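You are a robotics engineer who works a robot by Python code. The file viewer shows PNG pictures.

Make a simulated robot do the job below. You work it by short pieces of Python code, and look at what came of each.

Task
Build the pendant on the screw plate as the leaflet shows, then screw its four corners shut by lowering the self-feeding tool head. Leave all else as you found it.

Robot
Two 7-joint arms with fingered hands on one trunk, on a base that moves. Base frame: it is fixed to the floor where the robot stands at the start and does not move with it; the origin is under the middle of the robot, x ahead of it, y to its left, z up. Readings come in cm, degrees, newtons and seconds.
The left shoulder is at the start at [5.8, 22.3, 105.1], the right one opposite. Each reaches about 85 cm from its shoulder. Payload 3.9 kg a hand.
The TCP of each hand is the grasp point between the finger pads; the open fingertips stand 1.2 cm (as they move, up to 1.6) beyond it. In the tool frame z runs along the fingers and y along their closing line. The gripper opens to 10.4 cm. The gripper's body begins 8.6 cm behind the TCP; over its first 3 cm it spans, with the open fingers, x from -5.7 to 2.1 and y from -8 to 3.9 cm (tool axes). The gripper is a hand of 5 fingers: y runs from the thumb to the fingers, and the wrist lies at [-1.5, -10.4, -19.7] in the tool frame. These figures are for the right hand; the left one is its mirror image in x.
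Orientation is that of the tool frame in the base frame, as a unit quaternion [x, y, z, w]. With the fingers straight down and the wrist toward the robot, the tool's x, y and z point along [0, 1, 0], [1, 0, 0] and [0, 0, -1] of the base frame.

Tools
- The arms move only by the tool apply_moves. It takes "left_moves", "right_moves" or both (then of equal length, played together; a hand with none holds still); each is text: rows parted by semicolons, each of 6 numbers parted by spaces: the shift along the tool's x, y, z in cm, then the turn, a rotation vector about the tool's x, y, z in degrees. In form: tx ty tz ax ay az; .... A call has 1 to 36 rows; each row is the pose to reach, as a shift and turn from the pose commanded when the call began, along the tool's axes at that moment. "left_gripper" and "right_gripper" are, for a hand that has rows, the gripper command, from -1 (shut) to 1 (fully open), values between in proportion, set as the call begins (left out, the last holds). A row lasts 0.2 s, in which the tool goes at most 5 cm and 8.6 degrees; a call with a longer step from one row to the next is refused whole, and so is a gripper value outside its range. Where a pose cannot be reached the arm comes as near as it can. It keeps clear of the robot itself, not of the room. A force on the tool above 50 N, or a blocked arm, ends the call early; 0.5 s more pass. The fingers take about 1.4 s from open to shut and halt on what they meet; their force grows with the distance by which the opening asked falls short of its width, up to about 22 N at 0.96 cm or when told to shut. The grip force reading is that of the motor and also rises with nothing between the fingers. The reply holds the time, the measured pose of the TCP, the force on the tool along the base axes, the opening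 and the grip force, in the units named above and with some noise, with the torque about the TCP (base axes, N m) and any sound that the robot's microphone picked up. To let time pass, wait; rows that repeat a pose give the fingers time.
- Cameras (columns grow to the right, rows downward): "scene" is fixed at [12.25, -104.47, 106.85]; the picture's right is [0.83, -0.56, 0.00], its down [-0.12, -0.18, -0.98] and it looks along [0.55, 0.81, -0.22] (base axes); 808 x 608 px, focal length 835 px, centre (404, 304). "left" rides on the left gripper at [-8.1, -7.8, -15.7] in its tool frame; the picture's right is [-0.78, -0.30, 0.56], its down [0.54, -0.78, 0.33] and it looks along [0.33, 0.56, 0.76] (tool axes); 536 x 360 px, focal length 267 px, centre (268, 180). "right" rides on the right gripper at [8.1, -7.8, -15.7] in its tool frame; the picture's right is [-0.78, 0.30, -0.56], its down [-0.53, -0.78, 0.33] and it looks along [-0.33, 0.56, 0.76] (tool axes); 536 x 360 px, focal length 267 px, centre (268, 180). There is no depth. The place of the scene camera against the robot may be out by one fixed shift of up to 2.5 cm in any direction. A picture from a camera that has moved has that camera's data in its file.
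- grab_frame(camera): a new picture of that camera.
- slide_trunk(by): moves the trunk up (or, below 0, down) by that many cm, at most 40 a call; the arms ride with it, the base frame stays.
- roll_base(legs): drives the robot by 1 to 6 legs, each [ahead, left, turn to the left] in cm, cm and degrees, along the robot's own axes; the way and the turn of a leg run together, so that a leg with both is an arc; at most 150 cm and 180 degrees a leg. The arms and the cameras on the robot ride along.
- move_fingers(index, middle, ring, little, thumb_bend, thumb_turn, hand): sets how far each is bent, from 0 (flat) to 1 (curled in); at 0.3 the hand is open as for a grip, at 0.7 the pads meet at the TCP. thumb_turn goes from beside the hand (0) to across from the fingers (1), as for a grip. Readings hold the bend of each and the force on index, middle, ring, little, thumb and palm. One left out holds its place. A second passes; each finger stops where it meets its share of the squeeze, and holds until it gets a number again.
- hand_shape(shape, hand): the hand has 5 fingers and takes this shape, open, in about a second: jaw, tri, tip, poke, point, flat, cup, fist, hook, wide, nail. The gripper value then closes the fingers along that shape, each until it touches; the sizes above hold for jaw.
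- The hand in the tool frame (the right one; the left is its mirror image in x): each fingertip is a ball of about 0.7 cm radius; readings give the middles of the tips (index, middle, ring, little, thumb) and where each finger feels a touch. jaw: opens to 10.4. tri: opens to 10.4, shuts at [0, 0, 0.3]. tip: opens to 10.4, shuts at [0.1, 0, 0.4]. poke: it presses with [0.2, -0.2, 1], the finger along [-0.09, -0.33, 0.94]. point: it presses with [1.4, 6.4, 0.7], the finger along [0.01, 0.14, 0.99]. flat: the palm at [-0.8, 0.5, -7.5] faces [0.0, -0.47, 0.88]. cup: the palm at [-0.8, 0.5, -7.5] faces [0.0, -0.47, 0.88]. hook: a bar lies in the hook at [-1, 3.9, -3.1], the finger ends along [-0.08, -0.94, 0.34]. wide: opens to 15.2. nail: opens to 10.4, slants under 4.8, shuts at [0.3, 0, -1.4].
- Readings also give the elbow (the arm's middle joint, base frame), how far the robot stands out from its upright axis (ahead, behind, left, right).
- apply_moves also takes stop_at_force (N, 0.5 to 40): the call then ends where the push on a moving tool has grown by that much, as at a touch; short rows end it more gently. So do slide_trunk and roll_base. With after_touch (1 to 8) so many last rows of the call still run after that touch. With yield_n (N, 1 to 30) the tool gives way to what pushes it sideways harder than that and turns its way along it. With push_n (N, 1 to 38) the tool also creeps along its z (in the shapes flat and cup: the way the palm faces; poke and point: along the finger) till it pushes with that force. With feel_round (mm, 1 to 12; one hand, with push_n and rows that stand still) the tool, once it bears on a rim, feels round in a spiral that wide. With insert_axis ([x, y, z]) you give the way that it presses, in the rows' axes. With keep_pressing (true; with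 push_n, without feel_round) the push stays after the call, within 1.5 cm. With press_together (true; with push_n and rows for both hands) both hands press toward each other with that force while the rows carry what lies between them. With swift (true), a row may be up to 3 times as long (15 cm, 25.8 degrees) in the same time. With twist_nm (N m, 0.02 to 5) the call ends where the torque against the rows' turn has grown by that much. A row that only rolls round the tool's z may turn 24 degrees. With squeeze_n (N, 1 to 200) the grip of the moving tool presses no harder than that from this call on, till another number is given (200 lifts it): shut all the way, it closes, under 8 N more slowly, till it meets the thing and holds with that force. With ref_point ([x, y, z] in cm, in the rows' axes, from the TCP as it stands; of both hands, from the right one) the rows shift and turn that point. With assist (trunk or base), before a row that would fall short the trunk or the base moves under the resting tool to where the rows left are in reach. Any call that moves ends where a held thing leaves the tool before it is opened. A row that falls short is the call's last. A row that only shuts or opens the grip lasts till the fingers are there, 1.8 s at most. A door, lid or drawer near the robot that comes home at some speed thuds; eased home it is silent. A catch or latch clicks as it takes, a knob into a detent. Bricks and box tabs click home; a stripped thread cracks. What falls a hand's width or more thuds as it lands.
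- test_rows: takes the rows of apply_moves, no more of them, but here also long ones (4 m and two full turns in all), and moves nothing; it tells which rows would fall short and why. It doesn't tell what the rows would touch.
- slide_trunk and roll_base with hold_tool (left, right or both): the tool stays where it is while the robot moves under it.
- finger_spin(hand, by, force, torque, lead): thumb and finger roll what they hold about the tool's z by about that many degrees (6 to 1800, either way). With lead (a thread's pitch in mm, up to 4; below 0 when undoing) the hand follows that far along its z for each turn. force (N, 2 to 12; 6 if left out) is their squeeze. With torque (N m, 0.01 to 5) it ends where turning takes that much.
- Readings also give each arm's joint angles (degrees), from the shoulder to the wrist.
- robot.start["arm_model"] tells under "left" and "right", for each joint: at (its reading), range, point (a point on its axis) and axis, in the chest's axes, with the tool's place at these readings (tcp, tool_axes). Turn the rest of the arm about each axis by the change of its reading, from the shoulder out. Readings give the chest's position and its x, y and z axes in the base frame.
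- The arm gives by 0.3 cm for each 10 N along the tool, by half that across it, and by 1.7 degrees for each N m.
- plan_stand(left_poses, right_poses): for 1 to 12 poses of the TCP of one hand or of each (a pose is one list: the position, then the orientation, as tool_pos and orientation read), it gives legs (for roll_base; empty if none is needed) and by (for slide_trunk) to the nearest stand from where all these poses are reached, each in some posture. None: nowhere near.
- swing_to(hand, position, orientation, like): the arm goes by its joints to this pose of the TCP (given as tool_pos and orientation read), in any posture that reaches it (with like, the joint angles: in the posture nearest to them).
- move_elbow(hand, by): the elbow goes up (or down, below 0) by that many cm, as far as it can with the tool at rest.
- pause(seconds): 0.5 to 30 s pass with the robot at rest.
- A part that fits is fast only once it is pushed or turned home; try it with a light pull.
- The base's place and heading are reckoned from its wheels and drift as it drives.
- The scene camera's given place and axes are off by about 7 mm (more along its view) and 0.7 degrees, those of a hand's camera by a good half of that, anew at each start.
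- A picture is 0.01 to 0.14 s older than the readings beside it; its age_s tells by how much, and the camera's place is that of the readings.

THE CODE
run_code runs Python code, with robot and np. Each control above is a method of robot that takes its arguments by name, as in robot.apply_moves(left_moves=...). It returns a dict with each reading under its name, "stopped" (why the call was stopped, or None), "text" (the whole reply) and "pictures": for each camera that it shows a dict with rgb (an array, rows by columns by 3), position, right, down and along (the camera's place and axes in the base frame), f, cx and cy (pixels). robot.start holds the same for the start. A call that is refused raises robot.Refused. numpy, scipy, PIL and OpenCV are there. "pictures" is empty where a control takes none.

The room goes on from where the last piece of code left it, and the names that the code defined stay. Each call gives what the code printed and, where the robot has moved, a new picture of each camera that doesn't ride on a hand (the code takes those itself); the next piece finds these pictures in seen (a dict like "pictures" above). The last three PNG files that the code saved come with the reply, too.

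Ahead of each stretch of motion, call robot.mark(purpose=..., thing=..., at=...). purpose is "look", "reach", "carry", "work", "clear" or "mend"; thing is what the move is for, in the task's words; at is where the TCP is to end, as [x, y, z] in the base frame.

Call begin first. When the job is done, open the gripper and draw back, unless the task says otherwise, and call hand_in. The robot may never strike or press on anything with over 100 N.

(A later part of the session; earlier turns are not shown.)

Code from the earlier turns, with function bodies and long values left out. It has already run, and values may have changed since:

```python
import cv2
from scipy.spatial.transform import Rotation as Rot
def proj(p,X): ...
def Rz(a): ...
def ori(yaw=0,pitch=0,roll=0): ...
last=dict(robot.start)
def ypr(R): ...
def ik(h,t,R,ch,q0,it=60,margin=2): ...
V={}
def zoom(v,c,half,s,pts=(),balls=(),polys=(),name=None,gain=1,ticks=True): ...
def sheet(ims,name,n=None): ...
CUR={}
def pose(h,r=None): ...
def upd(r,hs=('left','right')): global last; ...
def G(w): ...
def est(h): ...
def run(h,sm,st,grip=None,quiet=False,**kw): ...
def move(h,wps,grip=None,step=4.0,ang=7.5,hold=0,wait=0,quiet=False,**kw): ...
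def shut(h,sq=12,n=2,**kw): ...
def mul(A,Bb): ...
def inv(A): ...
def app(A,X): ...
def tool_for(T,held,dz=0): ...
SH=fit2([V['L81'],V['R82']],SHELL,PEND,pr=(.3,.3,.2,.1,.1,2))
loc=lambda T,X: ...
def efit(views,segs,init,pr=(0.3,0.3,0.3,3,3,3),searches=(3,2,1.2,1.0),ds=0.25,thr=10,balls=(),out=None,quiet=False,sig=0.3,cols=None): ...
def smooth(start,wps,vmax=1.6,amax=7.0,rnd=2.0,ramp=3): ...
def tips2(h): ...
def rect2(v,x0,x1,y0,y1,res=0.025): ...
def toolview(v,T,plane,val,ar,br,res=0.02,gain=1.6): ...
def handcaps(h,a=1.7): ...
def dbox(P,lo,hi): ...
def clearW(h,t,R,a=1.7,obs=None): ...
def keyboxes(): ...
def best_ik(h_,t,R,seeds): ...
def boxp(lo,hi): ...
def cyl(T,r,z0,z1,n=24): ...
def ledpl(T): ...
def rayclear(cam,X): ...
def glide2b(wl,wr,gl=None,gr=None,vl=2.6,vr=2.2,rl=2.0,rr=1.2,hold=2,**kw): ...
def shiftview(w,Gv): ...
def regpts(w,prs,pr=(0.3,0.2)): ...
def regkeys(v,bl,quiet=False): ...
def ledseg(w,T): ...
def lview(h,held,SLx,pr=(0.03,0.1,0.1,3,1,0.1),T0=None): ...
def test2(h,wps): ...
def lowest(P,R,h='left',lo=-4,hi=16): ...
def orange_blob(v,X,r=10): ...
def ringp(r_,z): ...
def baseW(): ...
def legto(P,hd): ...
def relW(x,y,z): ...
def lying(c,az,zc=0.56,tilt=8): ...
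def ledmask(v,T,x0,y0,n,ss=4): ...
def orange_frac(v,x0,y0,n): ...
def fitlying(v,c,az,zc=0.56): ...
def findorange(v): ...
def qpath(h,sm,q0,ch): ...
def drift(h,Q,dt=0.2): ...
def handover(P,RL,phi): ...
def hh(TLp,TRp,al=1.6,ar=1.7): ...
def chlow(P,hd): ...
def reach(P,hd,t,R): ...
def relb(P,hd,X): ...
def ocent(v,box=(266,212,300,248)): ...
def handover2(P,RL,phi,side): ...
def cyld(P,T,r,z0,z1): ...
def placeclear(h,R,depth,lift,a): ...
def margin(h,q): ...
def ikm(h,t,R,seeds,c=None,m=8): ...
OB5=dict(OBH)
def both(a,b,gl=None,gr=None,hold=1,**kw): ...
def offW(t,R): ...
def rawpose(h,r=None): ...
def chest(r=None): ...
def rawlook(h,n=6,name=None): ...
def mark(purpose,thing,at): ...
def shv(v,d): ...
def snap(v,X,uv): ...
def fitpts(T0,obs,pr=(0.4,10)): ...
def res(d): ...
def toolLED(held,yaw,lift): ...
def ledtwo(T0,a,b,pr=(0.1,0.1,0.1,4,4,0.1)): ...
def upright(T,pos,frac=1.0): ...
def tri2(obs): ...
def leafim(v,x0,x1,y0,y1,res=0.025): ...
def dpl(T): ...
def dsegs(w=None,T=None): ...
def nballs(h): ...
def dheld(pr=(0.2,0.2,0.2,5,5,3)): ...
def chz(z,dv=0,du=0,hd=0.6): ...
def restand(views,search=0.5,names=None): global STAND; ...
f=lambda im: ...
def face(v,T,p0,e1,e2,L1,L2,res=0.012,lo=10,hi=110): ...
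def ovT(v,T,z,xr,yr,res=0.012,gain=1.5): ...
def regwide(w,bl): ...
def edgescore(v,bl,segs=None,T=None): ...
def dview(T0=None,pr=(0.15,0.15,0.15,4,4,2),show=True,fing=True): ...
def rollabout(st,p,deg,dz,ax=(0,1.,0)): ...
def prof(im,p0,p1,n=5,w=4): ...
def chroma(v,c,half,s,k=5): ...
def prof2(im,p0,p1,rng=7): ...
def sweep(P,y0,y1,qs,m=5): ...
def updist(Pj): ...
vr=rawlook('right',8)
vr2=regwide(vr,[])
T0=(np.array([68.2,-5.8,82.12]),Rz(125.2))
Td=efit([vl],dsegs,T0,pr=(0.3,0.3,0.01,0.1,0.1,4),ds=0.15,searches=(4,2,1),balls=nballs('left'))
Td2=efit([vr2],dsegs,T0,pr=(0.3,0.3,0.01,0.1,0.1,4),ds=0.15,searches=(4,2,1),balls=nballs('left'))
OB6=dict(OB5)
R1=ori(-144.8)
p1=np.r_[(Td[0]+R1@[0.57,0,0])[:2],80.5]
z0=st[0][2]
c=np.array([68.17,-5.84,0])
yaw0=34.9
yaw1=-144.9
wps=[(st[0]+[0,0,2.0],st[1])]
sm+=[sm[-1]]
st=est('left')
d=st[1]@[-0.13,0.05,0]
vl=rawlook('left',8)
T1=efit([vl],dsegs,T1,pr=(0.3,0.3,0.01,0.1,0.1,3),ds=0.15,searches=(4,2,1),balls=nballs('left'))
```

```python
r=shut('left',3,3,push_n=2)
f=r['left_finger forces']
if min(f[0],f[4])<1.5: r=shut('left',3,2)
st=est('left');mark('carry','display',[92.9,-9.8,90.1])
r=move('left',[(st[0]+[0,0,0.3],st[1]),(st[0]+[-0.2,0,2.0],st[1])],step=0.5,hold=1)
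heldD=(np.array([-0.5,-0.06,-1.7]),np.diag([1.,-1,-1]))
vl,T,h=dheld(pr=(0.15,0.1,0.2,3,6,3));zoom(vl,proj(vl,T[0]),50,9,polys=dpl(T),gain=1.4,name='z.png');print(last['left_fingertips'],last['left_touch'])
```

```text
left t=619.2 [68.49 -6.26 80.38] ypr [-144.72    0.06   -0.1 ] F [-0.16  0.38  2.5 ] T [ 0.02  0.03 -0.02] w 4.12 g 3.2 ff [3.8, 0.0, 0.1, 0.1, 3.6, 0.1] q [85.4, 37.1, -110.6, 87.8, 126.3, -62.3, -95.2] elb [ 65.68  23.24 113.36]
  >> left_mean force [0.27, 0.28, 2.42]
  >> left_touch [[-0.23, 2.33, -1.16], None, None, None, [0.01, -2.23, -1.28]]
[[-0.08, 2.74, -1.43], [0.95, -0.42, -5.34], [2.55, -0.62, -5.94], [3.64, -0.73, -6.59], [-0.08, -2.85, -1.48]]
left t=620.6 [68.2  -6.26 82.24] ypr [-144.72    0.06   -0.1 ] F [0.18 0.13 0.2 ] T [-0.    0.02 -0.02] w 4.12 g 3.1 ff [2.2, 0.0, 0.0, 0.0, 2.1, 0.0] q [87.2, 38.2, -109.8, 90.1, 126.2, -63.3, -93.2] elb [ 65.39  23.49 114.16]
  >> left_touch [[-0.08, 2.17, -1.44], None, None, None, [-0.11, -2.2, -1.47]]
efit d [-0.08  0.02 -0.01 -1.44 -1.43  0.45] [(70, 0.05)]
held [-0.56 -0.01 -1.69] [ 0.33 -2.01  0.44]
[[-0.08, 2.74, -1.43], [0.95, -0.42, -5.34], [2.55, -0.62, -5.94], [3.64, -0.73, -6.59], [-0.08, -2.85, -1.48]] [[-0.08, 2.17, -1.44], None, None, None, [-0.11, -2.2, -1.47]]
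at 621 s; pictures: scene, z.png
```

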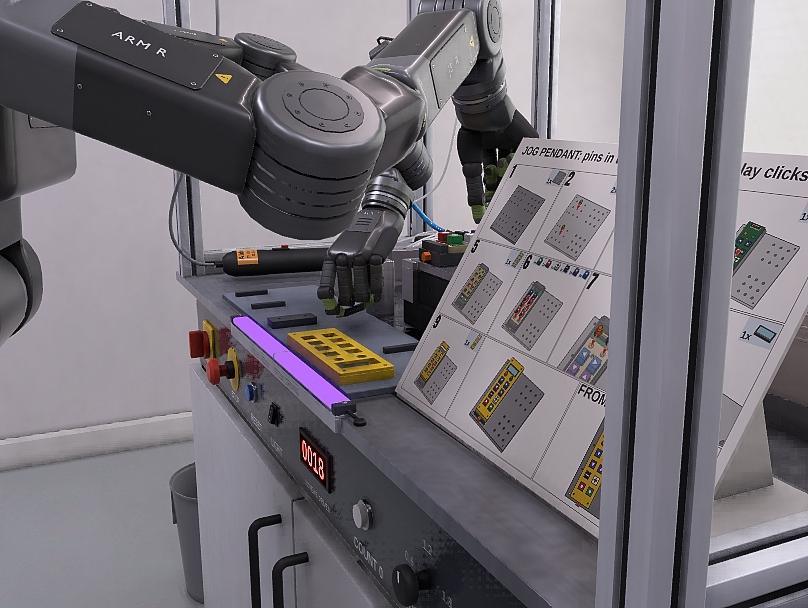

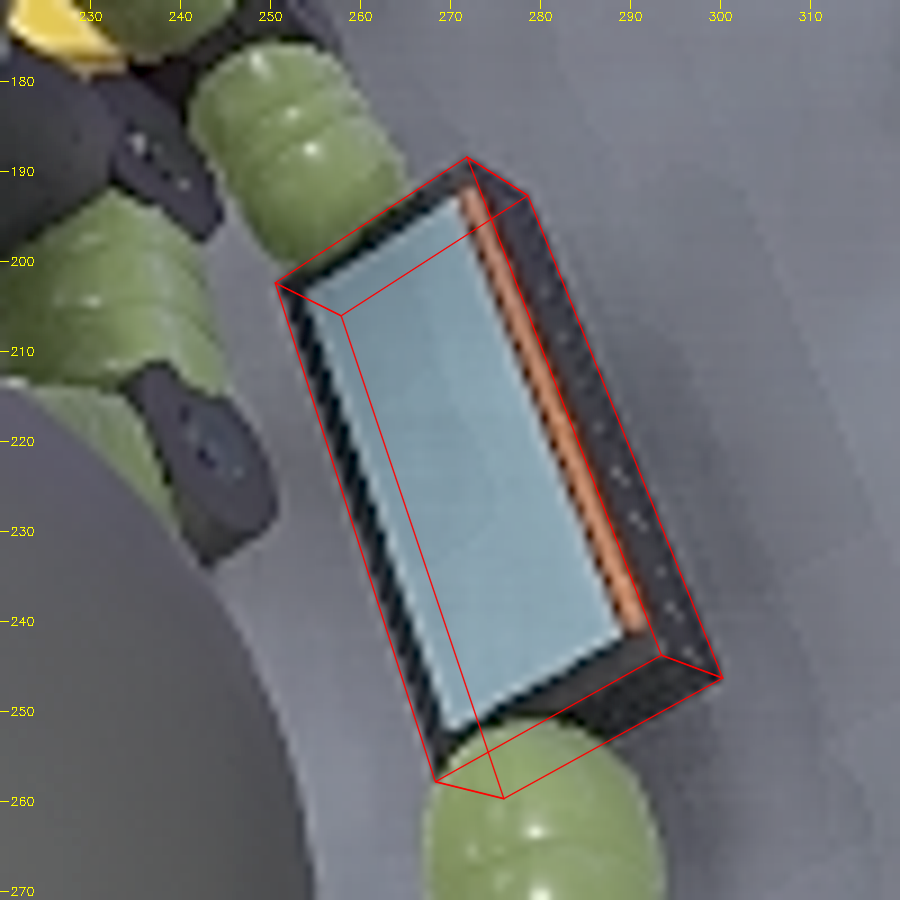

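```python
heldD=h
SD=(app(SH,[6.10,0,2.98]),SH[1].copy())
tg=tool_for(SD,heldD,1.3);print(tg[0],ypr(tg[1]))
st=est('left')
wps=[(np.array([67.6,-6.2,87]),ori(-135)),(np.array([69,-6.2,93]),ori(-118)),(np.array([75,-6.8,95.3]),ori(-105)),(np.array([88,-9.2,94.3]),ori(-91)),(tg[0]+[-0.3,0,1.2],tg[1]),tg]
sm=smooth(st,wps,vmax=1.3,amax=5,rnd=2,ramp=4);print(len(sm))
q=np.array(last['left_joint angles']);ch=chest()
for i,(p,Q) in enumerate(sm):
    q,e,P=ik('left',p,Q,ch,q)
    if i%3==0 or i==len(sm)-1:
        cl=clearW('left',p+[0,0,1.7],Q,2.8,OB6);print(i,np.round(p,1),round(ypr(Q)[0]),np.round(q),round(e,2),round(updist(P),1),{k:v for k,v in cl.items() if v[0]<2.5 and k!='mat'},hh((p,Q),pose('right'),2.8,1.2))
```

```text
[92.9 -9.8 91.6] [-90.55   0.34  -1.98]
31
0 [68.2 -6.2 82.6] -144 [  88.   38. -110.   90.  126.  -63.  -92.] 0.0 17.5 {} (10.93, 6, 0)
3 [67.8 -6.2 85.5] -138 [  91.   42. -110.   96.  127.  -61.  -85.] 0.0 15.7 {} (11.35, 4, 1)
6 [68.1 -6.2 89.3] -128 [  96.   45. -110.  101.  127.  -57.  -74.] 0.0 13.5 {} (10.46, 4, 1)
9 [69.4 -6.2 93. ] -117 [ 101.   48. -110.  104.  126.  -54.  -62.] 0.0 11.8 {} (9.76, 4, 1)
12 [72.9 -6.6 94.5] -110 [ 103.   47. -110.   99.  127.  -54.  -58.] 0.0 12.3 {} (7.03, 4, 0)
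15 [76.6 -7.1 95.2] -103 [ 103.   45. -109.   92.  128.  -53.  -56.] 0.02 13.6 {} (5.1, 4, 0)
18 [80.5 -7.8 94.9] -99 [ 101.   41. -109.   83.  129.  -54.  -57.] 0.0 15.8 {} (4.28, 3, 0)
21 [84.3 -8.5 94.6] -95 [ 100.   37. -108.   73.  131.  -55.  -58.] 0.0 18.2 {'keys': (2.27, 0)} (3.59, 0, 0)
24 [88.1 -9.2 94.2] -91 [  98.   32. -107.   62.  132.  -57.  -59.] 0.0 21.1 {'keys': (1.9, 0)} (5.14, 0, 0)
27 [91.7 -9.7 93.1] -91 [  93.   23. -104.   42.  136.  -65.  -68.] 0.01 25.5 {'pend': (1.79, 1), 'keys': (0.83, 0)} (8.09, 0, 2)
30 [92.9 -9.8 91.6] -91 [  90.   19. -103.   32.  137.  -68.  -72.] 0.01 27.5 {'pend': (0.33, 1), 'keys': (0.33, 0)} (9.12, 0, 2)
at 621 s; pictures: none, as the robot has not moved
```

```python
mark('carry','display',tg[0]-[0,0,1.3])
r=run('left',sm+[sm[-1]],st)
print(last['left_touch'])
T,a,b=dview()
```

```text
left t=627.1 [93.04 -9.75 91.67] ypr [-90.42   0.38  -1.69] F [-0.99 -0.16  0.1 ] T [-0.    0.01  0.01] w 4.07 g 2.9 ff [2.3, 0.0, 0.1, 0.1, 2.3, 0.0] q [90.1, 19.8, -101.9, 33.1, 135.8, -67.5, -71.6] elb [ 67.3   12.89 115.6 ]
  >> left_touch [[-0.22, 2.18, -1.43], None, None, None, [-0.1, -2.19, -1.57]]
[[-0.22, 2.18, -1.43], None, None, None, [-0.1, -2.19, -1.57]]
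efit d [-0.   -0.   -0.   -0.03  0.04 -0.01] [(223, 0.24)]
efit d [ 0.01  0.01 -0.01  0.05 -0.02  0.02] [(223, 0.16)]
efit d [ 0.06 -0.1  -0.18 -0.46 -0.29 -0.4 ] [(56, 0.08), (49, 0.14)]
top [ 6.37 -0.08  4.36] bottom [ 6.38 -0.09  3.41] rot [-0.61 -0.69 -0.33] held [-0.5   0.09 -1.51]
at 627 s; pictures: scene, z.png
```

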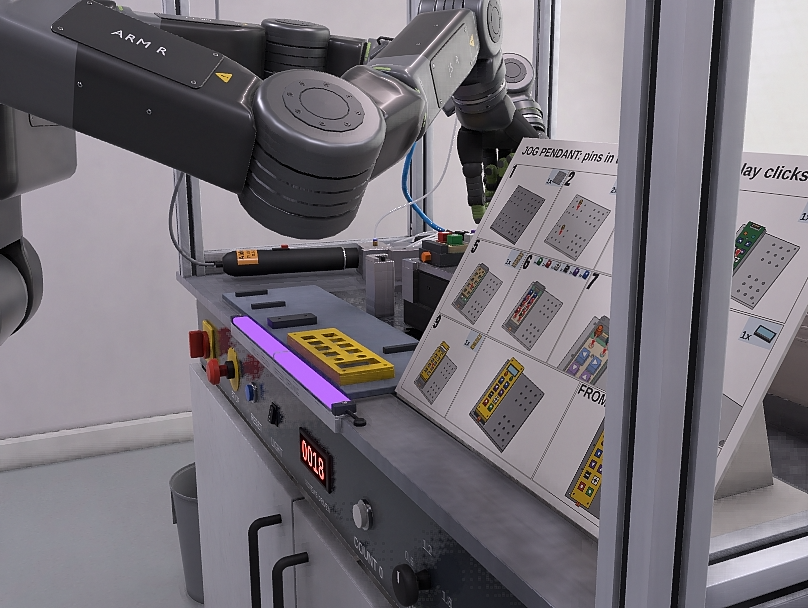

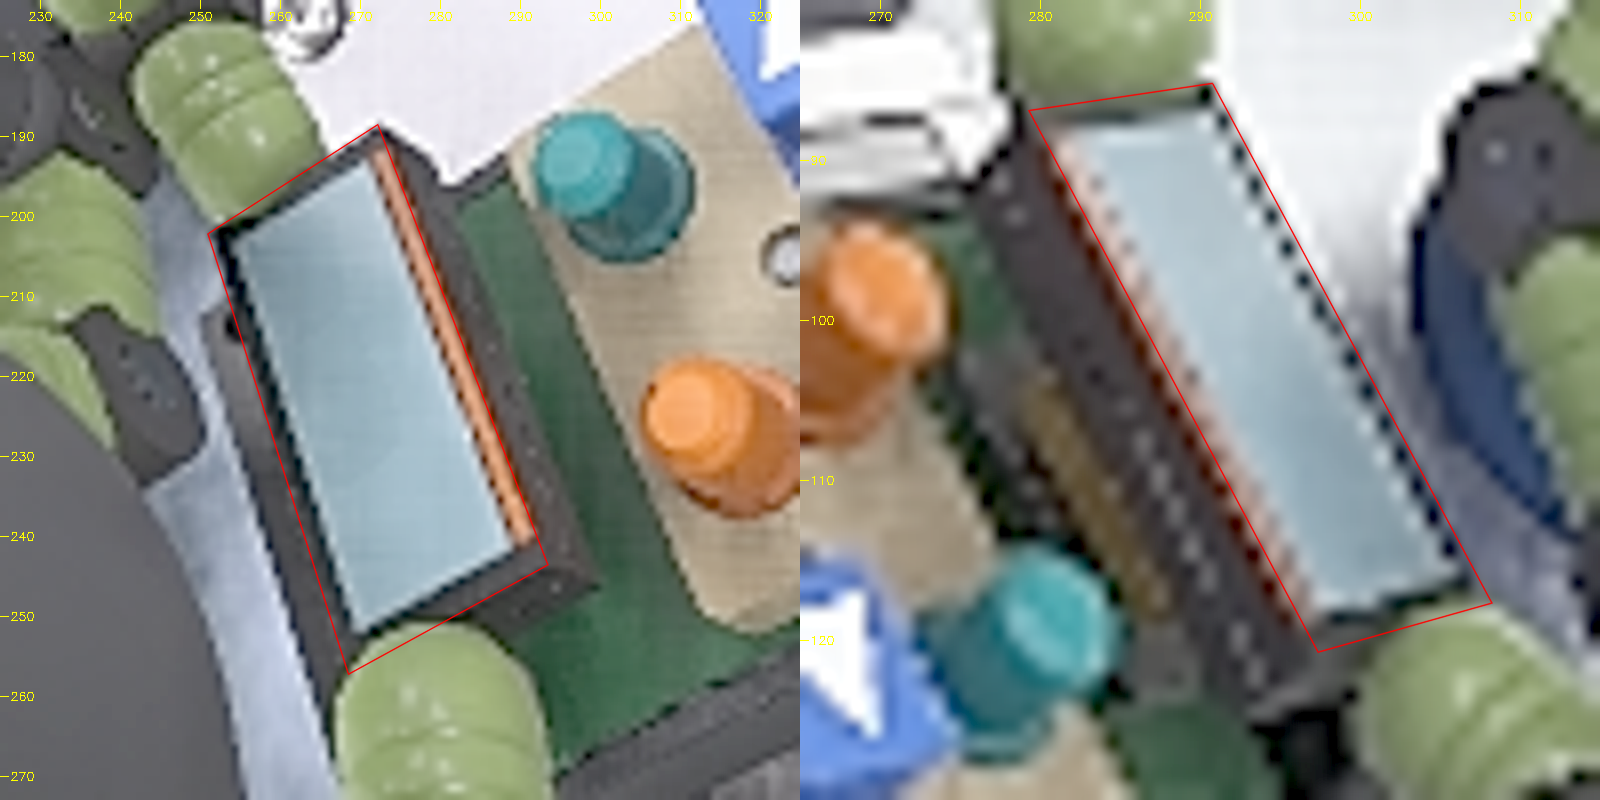

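```python
hd2=mul(inv(a['tool']),T);heldD=(0.5*(heldD[0]+hd2[0]),hd2[1])
st=est('left');d=SH[1]@np.array([6.10-6.35,0.06,0]);Q=SH[1]@T[1].T
Rn=Rot.from_rotvec(0.7*Rot.from_matrix(Q).as_rotvec()).as_matrix()@st[1]
r=move('left',[(st[0]+d+[0,0,-0.3],Rn),(st[0]+d+[0,0,-0.75],Rn)],step=0.3,hold=1,stop_at_force=2.5)
T,a,b=dview()
```

```text
left t=628.2 [92.67 -9.82 90.9 ] ypr [-90.53   0.31  -2.27] F [0.17 0.84 0.5 ] T [0.03 0.01 0.01] w 4.07 g 3.2 ff [2.3, 0.1, 0.0, 0.0, 2.3, 0.0] q [89.5, 20.0, -101.8, 33.9, 135.4, -67.1, -71.3] elb [ 67.03  13.19 115.31]
  >> left_touch [[-0.21, 2.25, -1.39], None, None, None, [-0.14, -2.16, -1.56]]
efit d [-0.   -0.   -0.   -0.02  0.03 -0.01] [(223, 0.26)]
efit d [ 0.01  0.01 -0.01  0.03 -0.02  0.01] [(223, 0.17)]
efit d [ 0.03 -0.05 -0.08  0.29 -0.83 -0.13] [(56, 0.05), (49, 0.12)]
top [ 6.   -0.09  3.61] bottom [ 6.02 -0.09  2.66] rot [-0.11 -1.01 -0.5 ] held [-0.5   0.09 -1.52]
at 628 s; pictures: scene, z.png
```

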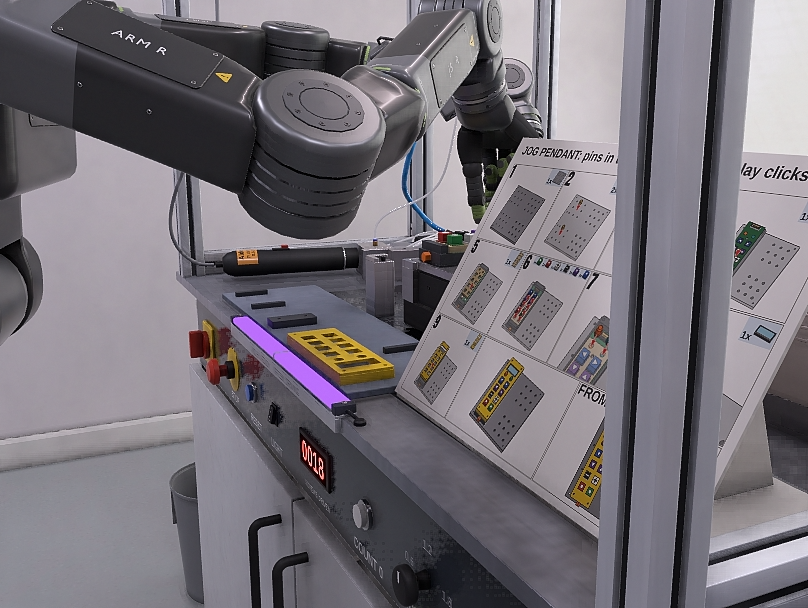

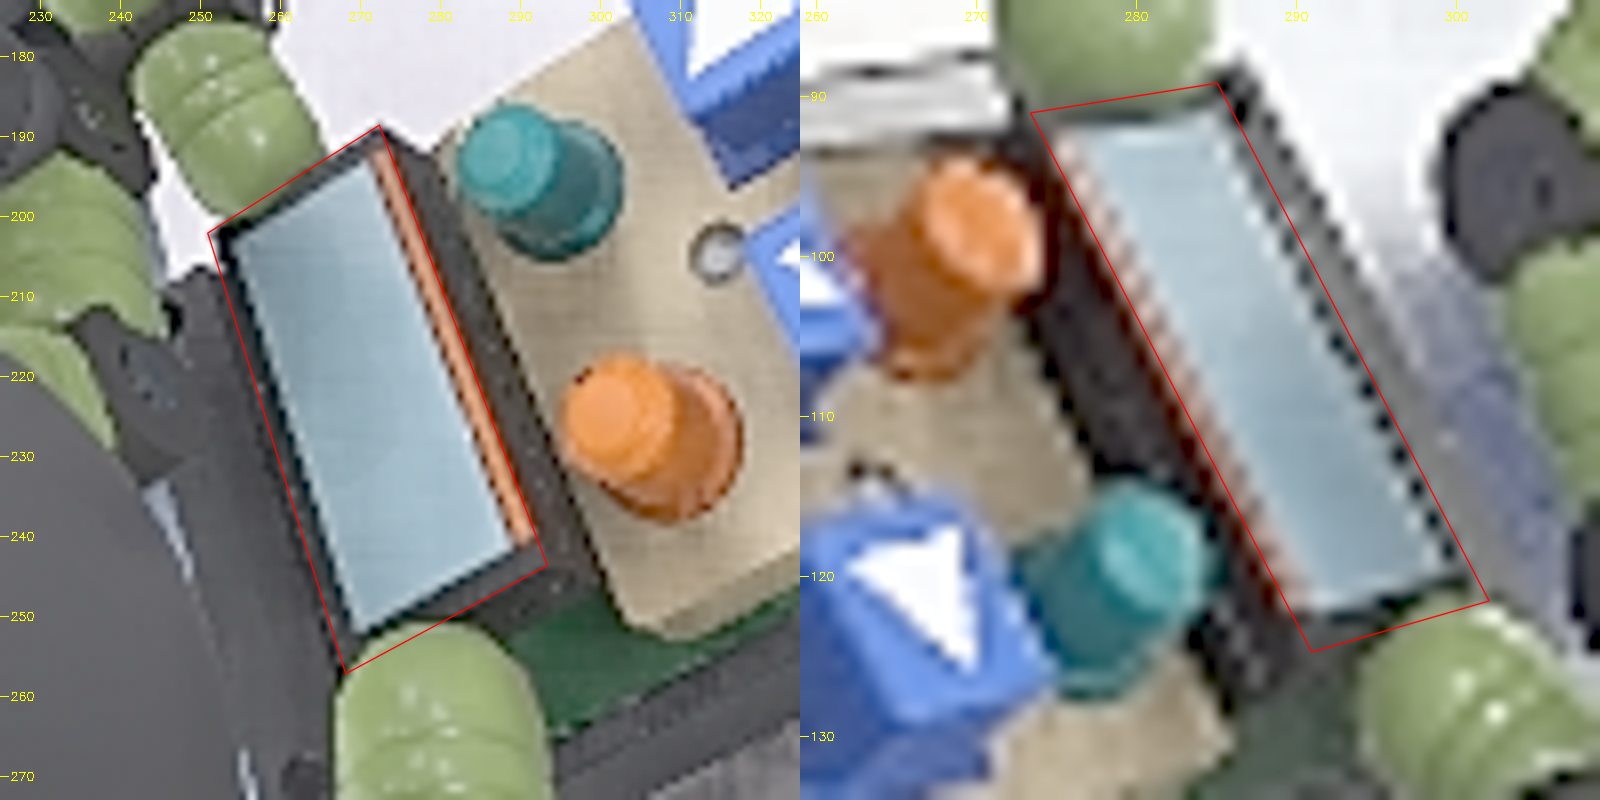

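```python
heldD=mul(inv(a['tool']),T)
st=est('left');d=SH[1]@np.array([0.08,0.09,0])
mark('work','display',[92.75,-9.75,90.3])
r=move('left',[(st[0]+d+[0,0,-0.05],st[1]),(st[0]+d+[0,0,-0.8],st[1])],step=0.1,stop_at_force=2.0)
print(last['left_touch'])
T,a,b=dview()
```

```text
STOPPED: stopped in row 8 (left hand): the force on the tool changed by as much as was asked; the commanded pose now lies on the row's line, as far along as the tool got
left t=630.4 [92.82 -9.67 90.55] ypr [-90.42   0.29  -2.05] F [ 0.51 -0.02  0.3 ] T [-0.    0.03  0.04] w 4.07 g 3.1 ff [2.4, 0.0, 0.0, 0.0, 2.5, 0.1] q [88.9, 19.6, -101.4, 32.7, 135.3, -67.4, -71.9] elb [ 67.07  13.13 115.04]
  >> left_touch [[-0.16, 2.12, -1.39], None, None, None, [-0.11, -2.16, -1.53]]
  >> stopped in row 8 (left hand) the force on the tool changed by as much as was asked; the commanded pose now lies on the row's line, as far along as the tool got
[[-0.16, 2.12, -1.39], None, None, None, [-0.11, -2.16, -1.53]]
efit d [-0.   -0.   -0.   -0.01  0.02 -0.01] [(223, 0.21)]
efit d [ 0.    0.   -0.    0.03  0.    0.02] [(223, 0.15)]
efit d [ 0.   -0.01 -0.    0.07 -1.46 -0.07] [(56, 0.07), (50, 0.16)]
top [ 6.15 -0.    3.26] bottom [ 6.19 -0.    2.31] rot [ 0.02 -2.5  -0.51] held [-0.49  0.09 -1.52]
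at 630 s; pictures: scene, z.png
```

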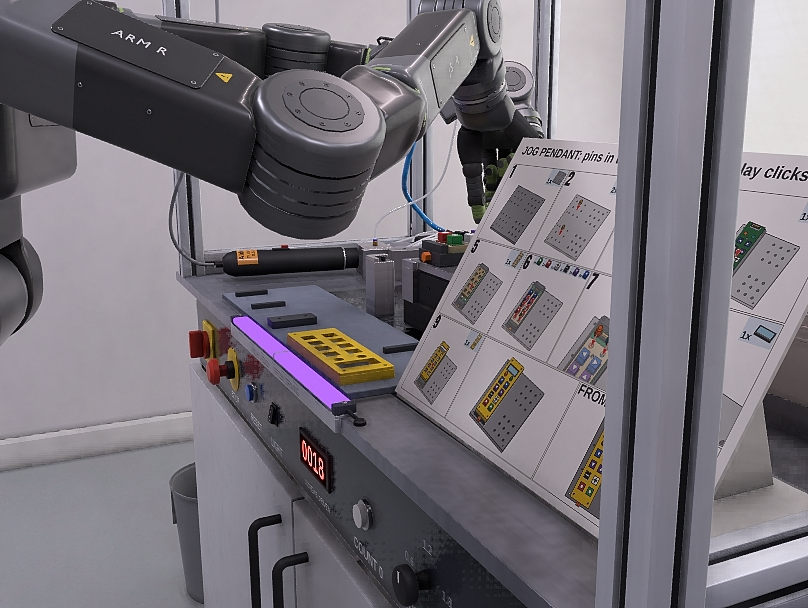

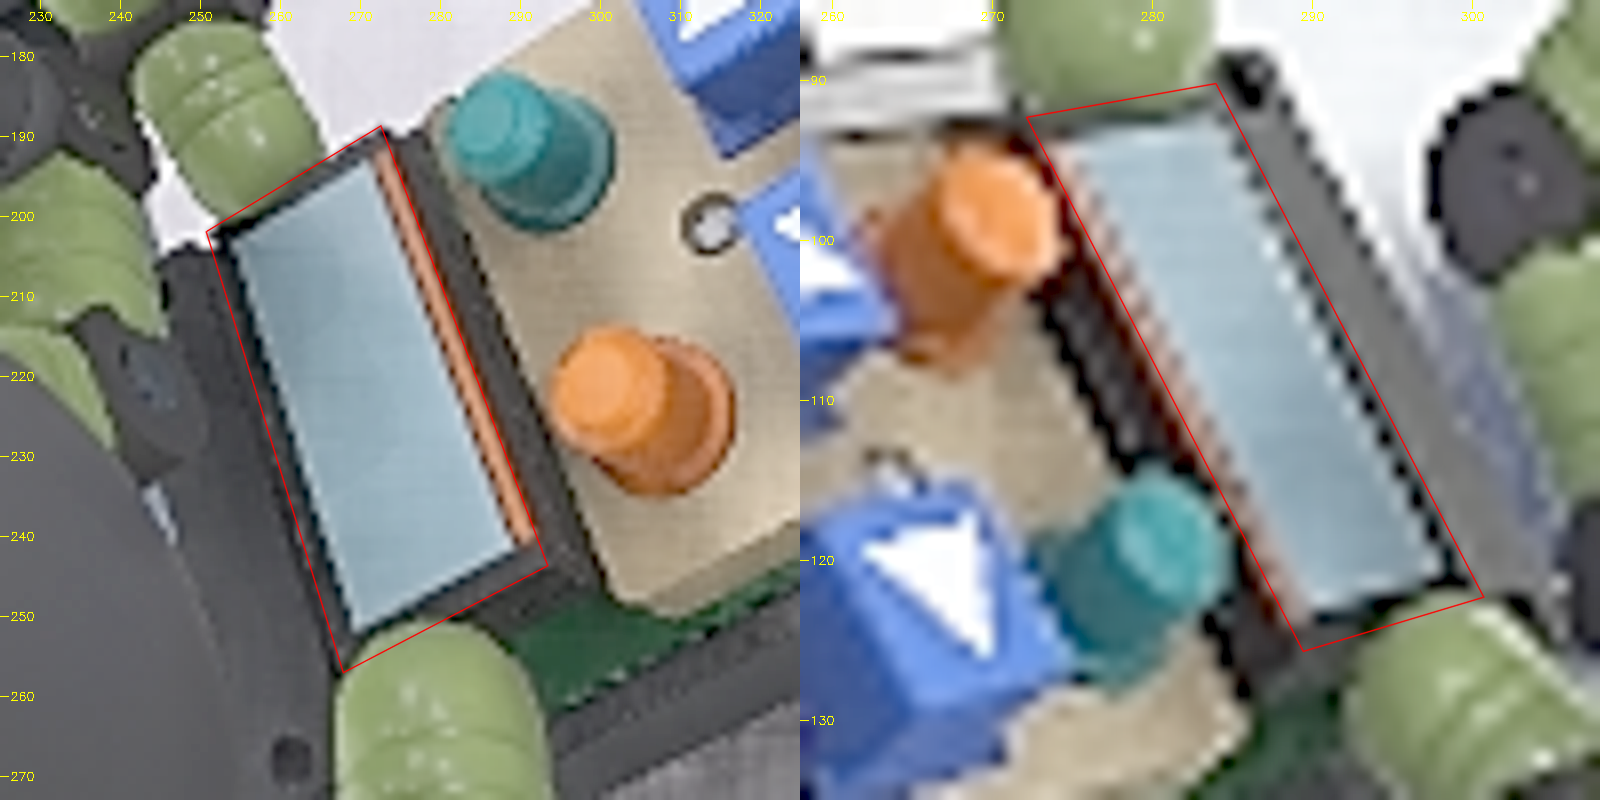

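```python
heldD=mul(inv(a['tool']),T)
st=est('left')
r=run('left',[st]*6,st,-1,push_n=4,squeeze_n=5)
print(last['left_touch'],last['left_fingertips'])
T,a,b=dview()
```

```text
left t=631.7 [92.7  -9.72 90.2 ] ypr [-90.41   0.41  -2.04] F [0.7  1.33 3.3 ] T [0.04 0.03 0.02] w 4.06 g 5.4 ff [4.7, 0.1, 0.0, 0.1, 5.2, 0.0] q [88.4, 19.4, -101.1, 32.3, 135.2, -67.2, -72.4] elb [ 67.18  13.07 114.8 ]
  >> left_mean force [0.59, 0.15, 1.72]
  >> left_touch [[-0.1, 2.23, -1.39], None, None, None, [-0.16, -2.26, -1.51]]
  >> heard snap
[[-0.1, 2.23, -1.39], None, None, None, [-0.16, -2.26, -1.51]] [[-0.1, 2.72, -1.39], [0.95, -0.32, -5.52], [2.53, -0.56, -6.38], [3.7, -0.56, -6.92], [-0.08, -2.85, -1.48]]
efit d [-0.   -0.   -0.   -0.01  0.02 -0.02] [(223, 0.24)]
efit d [ 0.    0.   -0.    0.03 -0.    0.01] [(223, 0.16)]
efit d [-0.13  0.02  0.24  0.22 -6.14  0.21] [(41, 0.11), (63, 0.13)]
top [6.01 0.04 3.06] bottom [6.15 0.04 2.12] rot [ 0.1  -8.59 -0.27] held [-0.64  0.08 -1.75]
at 632 s; pictures: scene, z.png
```

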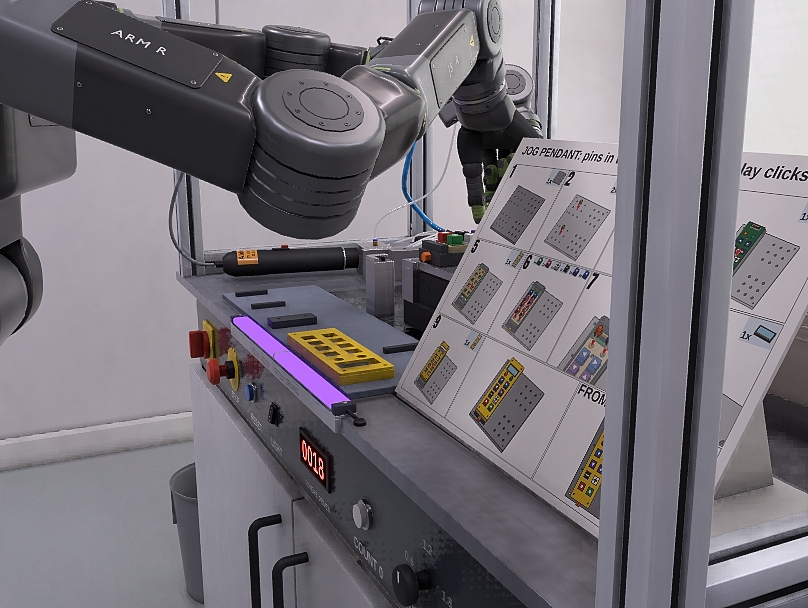

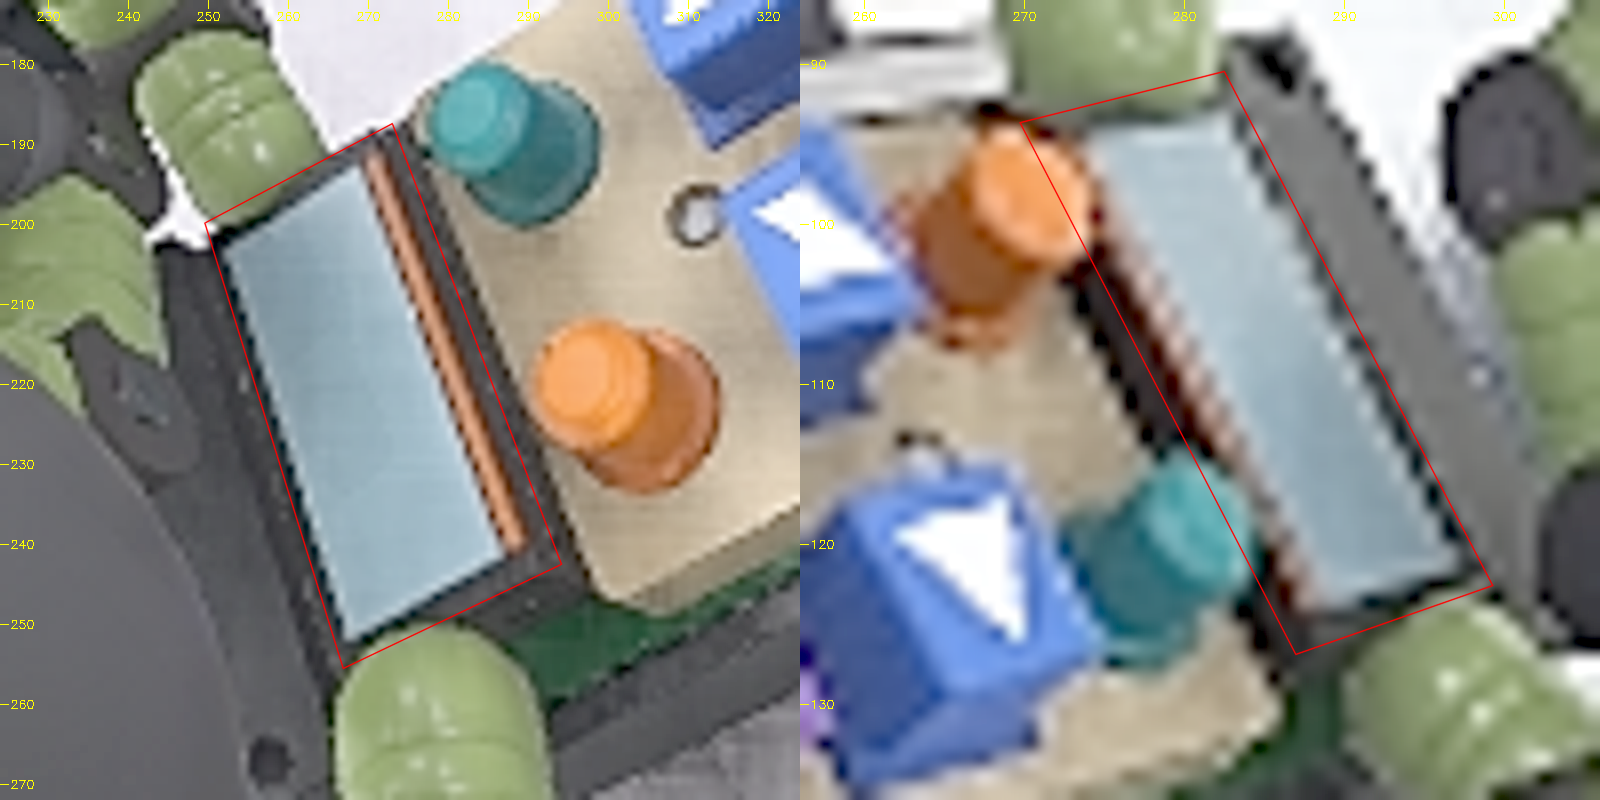

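```python
T,a,b=dview((app(SH,[6.10,0,2.95]),SH[1].copy()),pr=(0.1,0.1,0.1,2,2,1),show=False)
st=est('left')
r=move('left',[(st[0]+[0,0,0.35],st[1])],step=0.07,stop_at_force=5.5)
print(last['left_touch'])
r=upd(robot.pause(seconds=0.5),());print(r['left_contact_force'],r.get('left_mean force'))
T,a,b=dview((app(SH,[6.10,0,2.95]),SH[1].copy()),pr=(0.1,0.1,0.2,2,2,1))
```

```text
efit d [-0.   -0.   -0.   -0.01  0.02 -0.02] [(223, 0.23)]
efit d [ 0.    0.   -0.    0.03 -0.    0.01] [(223, 0.15)]
efit d [ 0.1   0.03  0.07 -0.14 -1.05 -0.33] [(53, 0.07), (58, 0.11)]
top [6.2  0.03 3.02] bottom [6.22 0.03 2.07] rot [-0.14 -1.05 -0.33] held [-0.44  0.08 -1.71]
left t=633.1 [92.76 -9.62 90.41] ypr [-90.53   0.2   -2.28] F [ 0.58  0.19 -1.2 ] T [0.   0.04 0.  ] w 4.03 g 4.8 ff [4.2, 0.0, 0.1, 0.0, 4.6, 0.0] q [88.6, 19.5, -101.0, 32.5, 135.0, -67.4, -72.1] elb [ 67.14  13.15 115.07]
  >> left_touch [[-0.11, 2.16, -1.37], None, None, None, [-0.08, -2.22, -1.5]]
[[-0.11, 2.16, -1.37], None, None, None, [-0.08, -2.22, -1.5]]
[-1.1, -0.1, -0.9] [-0.07, 0.54, -0.71]
efit d [ 0.   -0.   -0.   -0.01 -0.01 -0.  ] [(223, 0.21)]
efit d [ 0.01  0.01 -0.01  0.02 -0.05  0.  ] [(223, 0.14)]
efit d [-0.09  0.04  0.13 -0.01 -5.8  -0.28] [(42, 0.08), (61, 0.22)]
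top [6.01 0.04 3.08] bottom [6.11 0.04 2.13] rot [-0.   -5.8  -0.28] held [-0.66  0.09 -1.58]
at 634 s; pictures: scene, z.png
```

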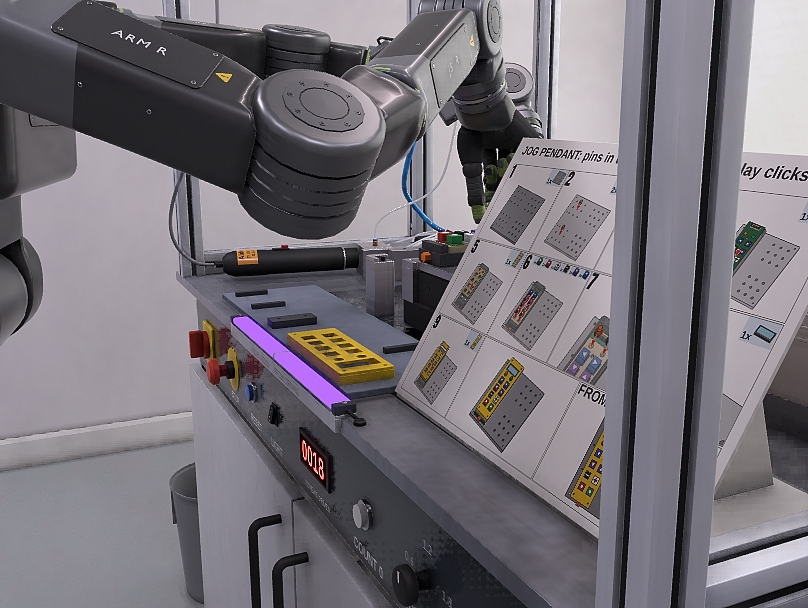

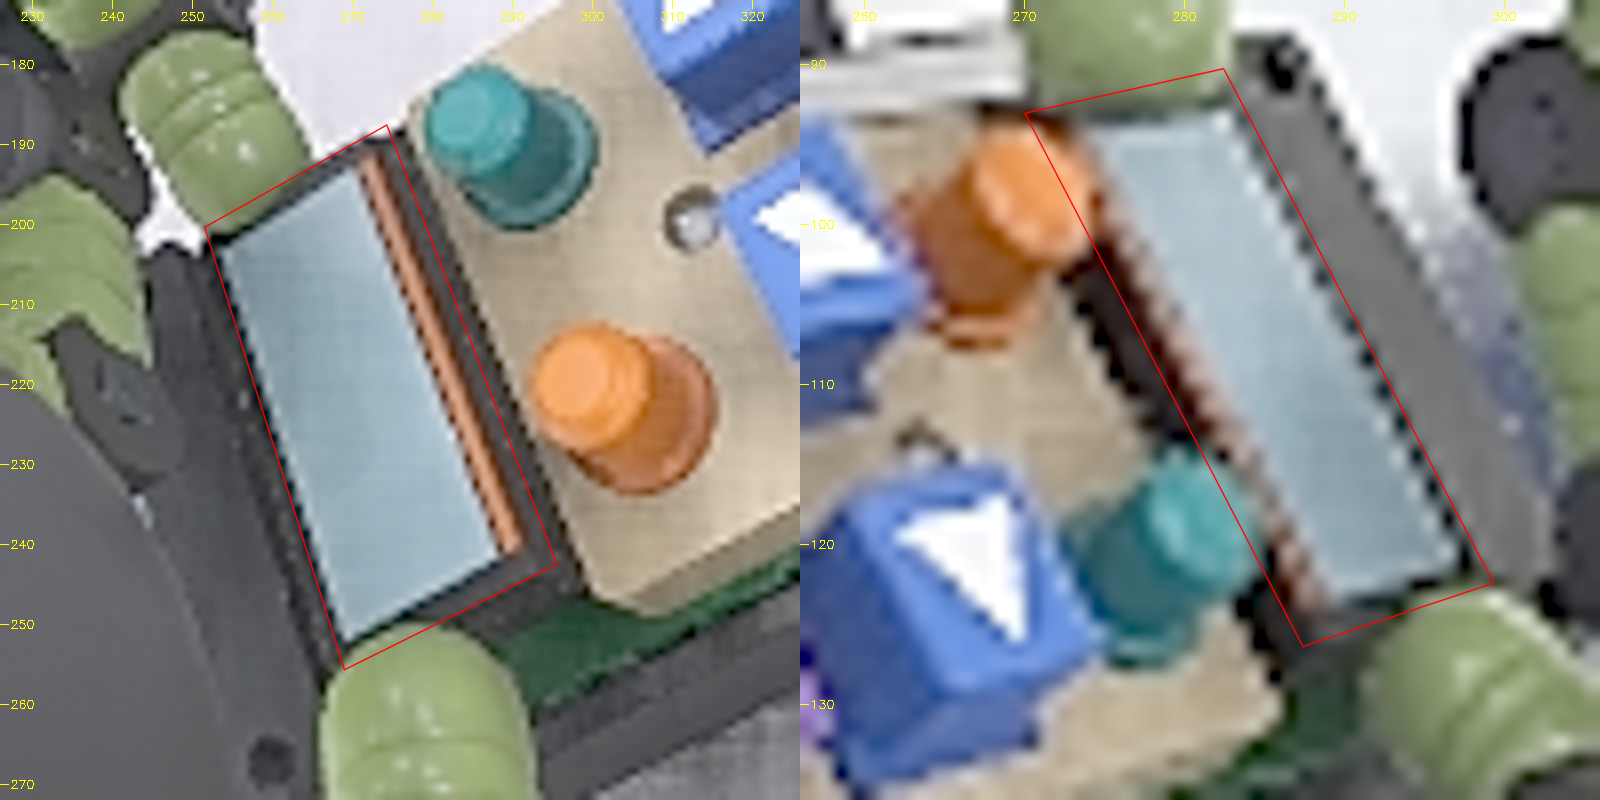

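```python
def big(k,s=2,g=1.3):
    im=(255*(V[k]['rgb']/255.)**(1/g)).astype(np.uint8);im=cv2.resize(im,None,fx=s,fy=s,interpolation=cv2.INTER_CUBIC);cv2.putText(im,k,(5,25),0,0.8,(255,0,0),2);return im
ks=[k for k in ['L0','L1','L35','L53','L69','R90','R113','L143','L152','L315','L317','L318','R314','R316','R319','R335'] if k in V];print(ks)
sheet([big(k,1.5) for k in ks[:6]],'z.png',2);sheet([big(k,1.5) for k in ks[6:12]],'z2.png',2);sheet([big(k,1.5) for k in ks[12:]],'l.png',2)
```

```text
['L0', 'L1', 'L35', 'L53', 'L69', 'R90', 'R113', 'L143', 'L152', 'L315', 'L317', 'L318', 'R314', 'R316', 'R319', 'R335']
at 634 s; pictures: z.png, z2.png, l.png
```

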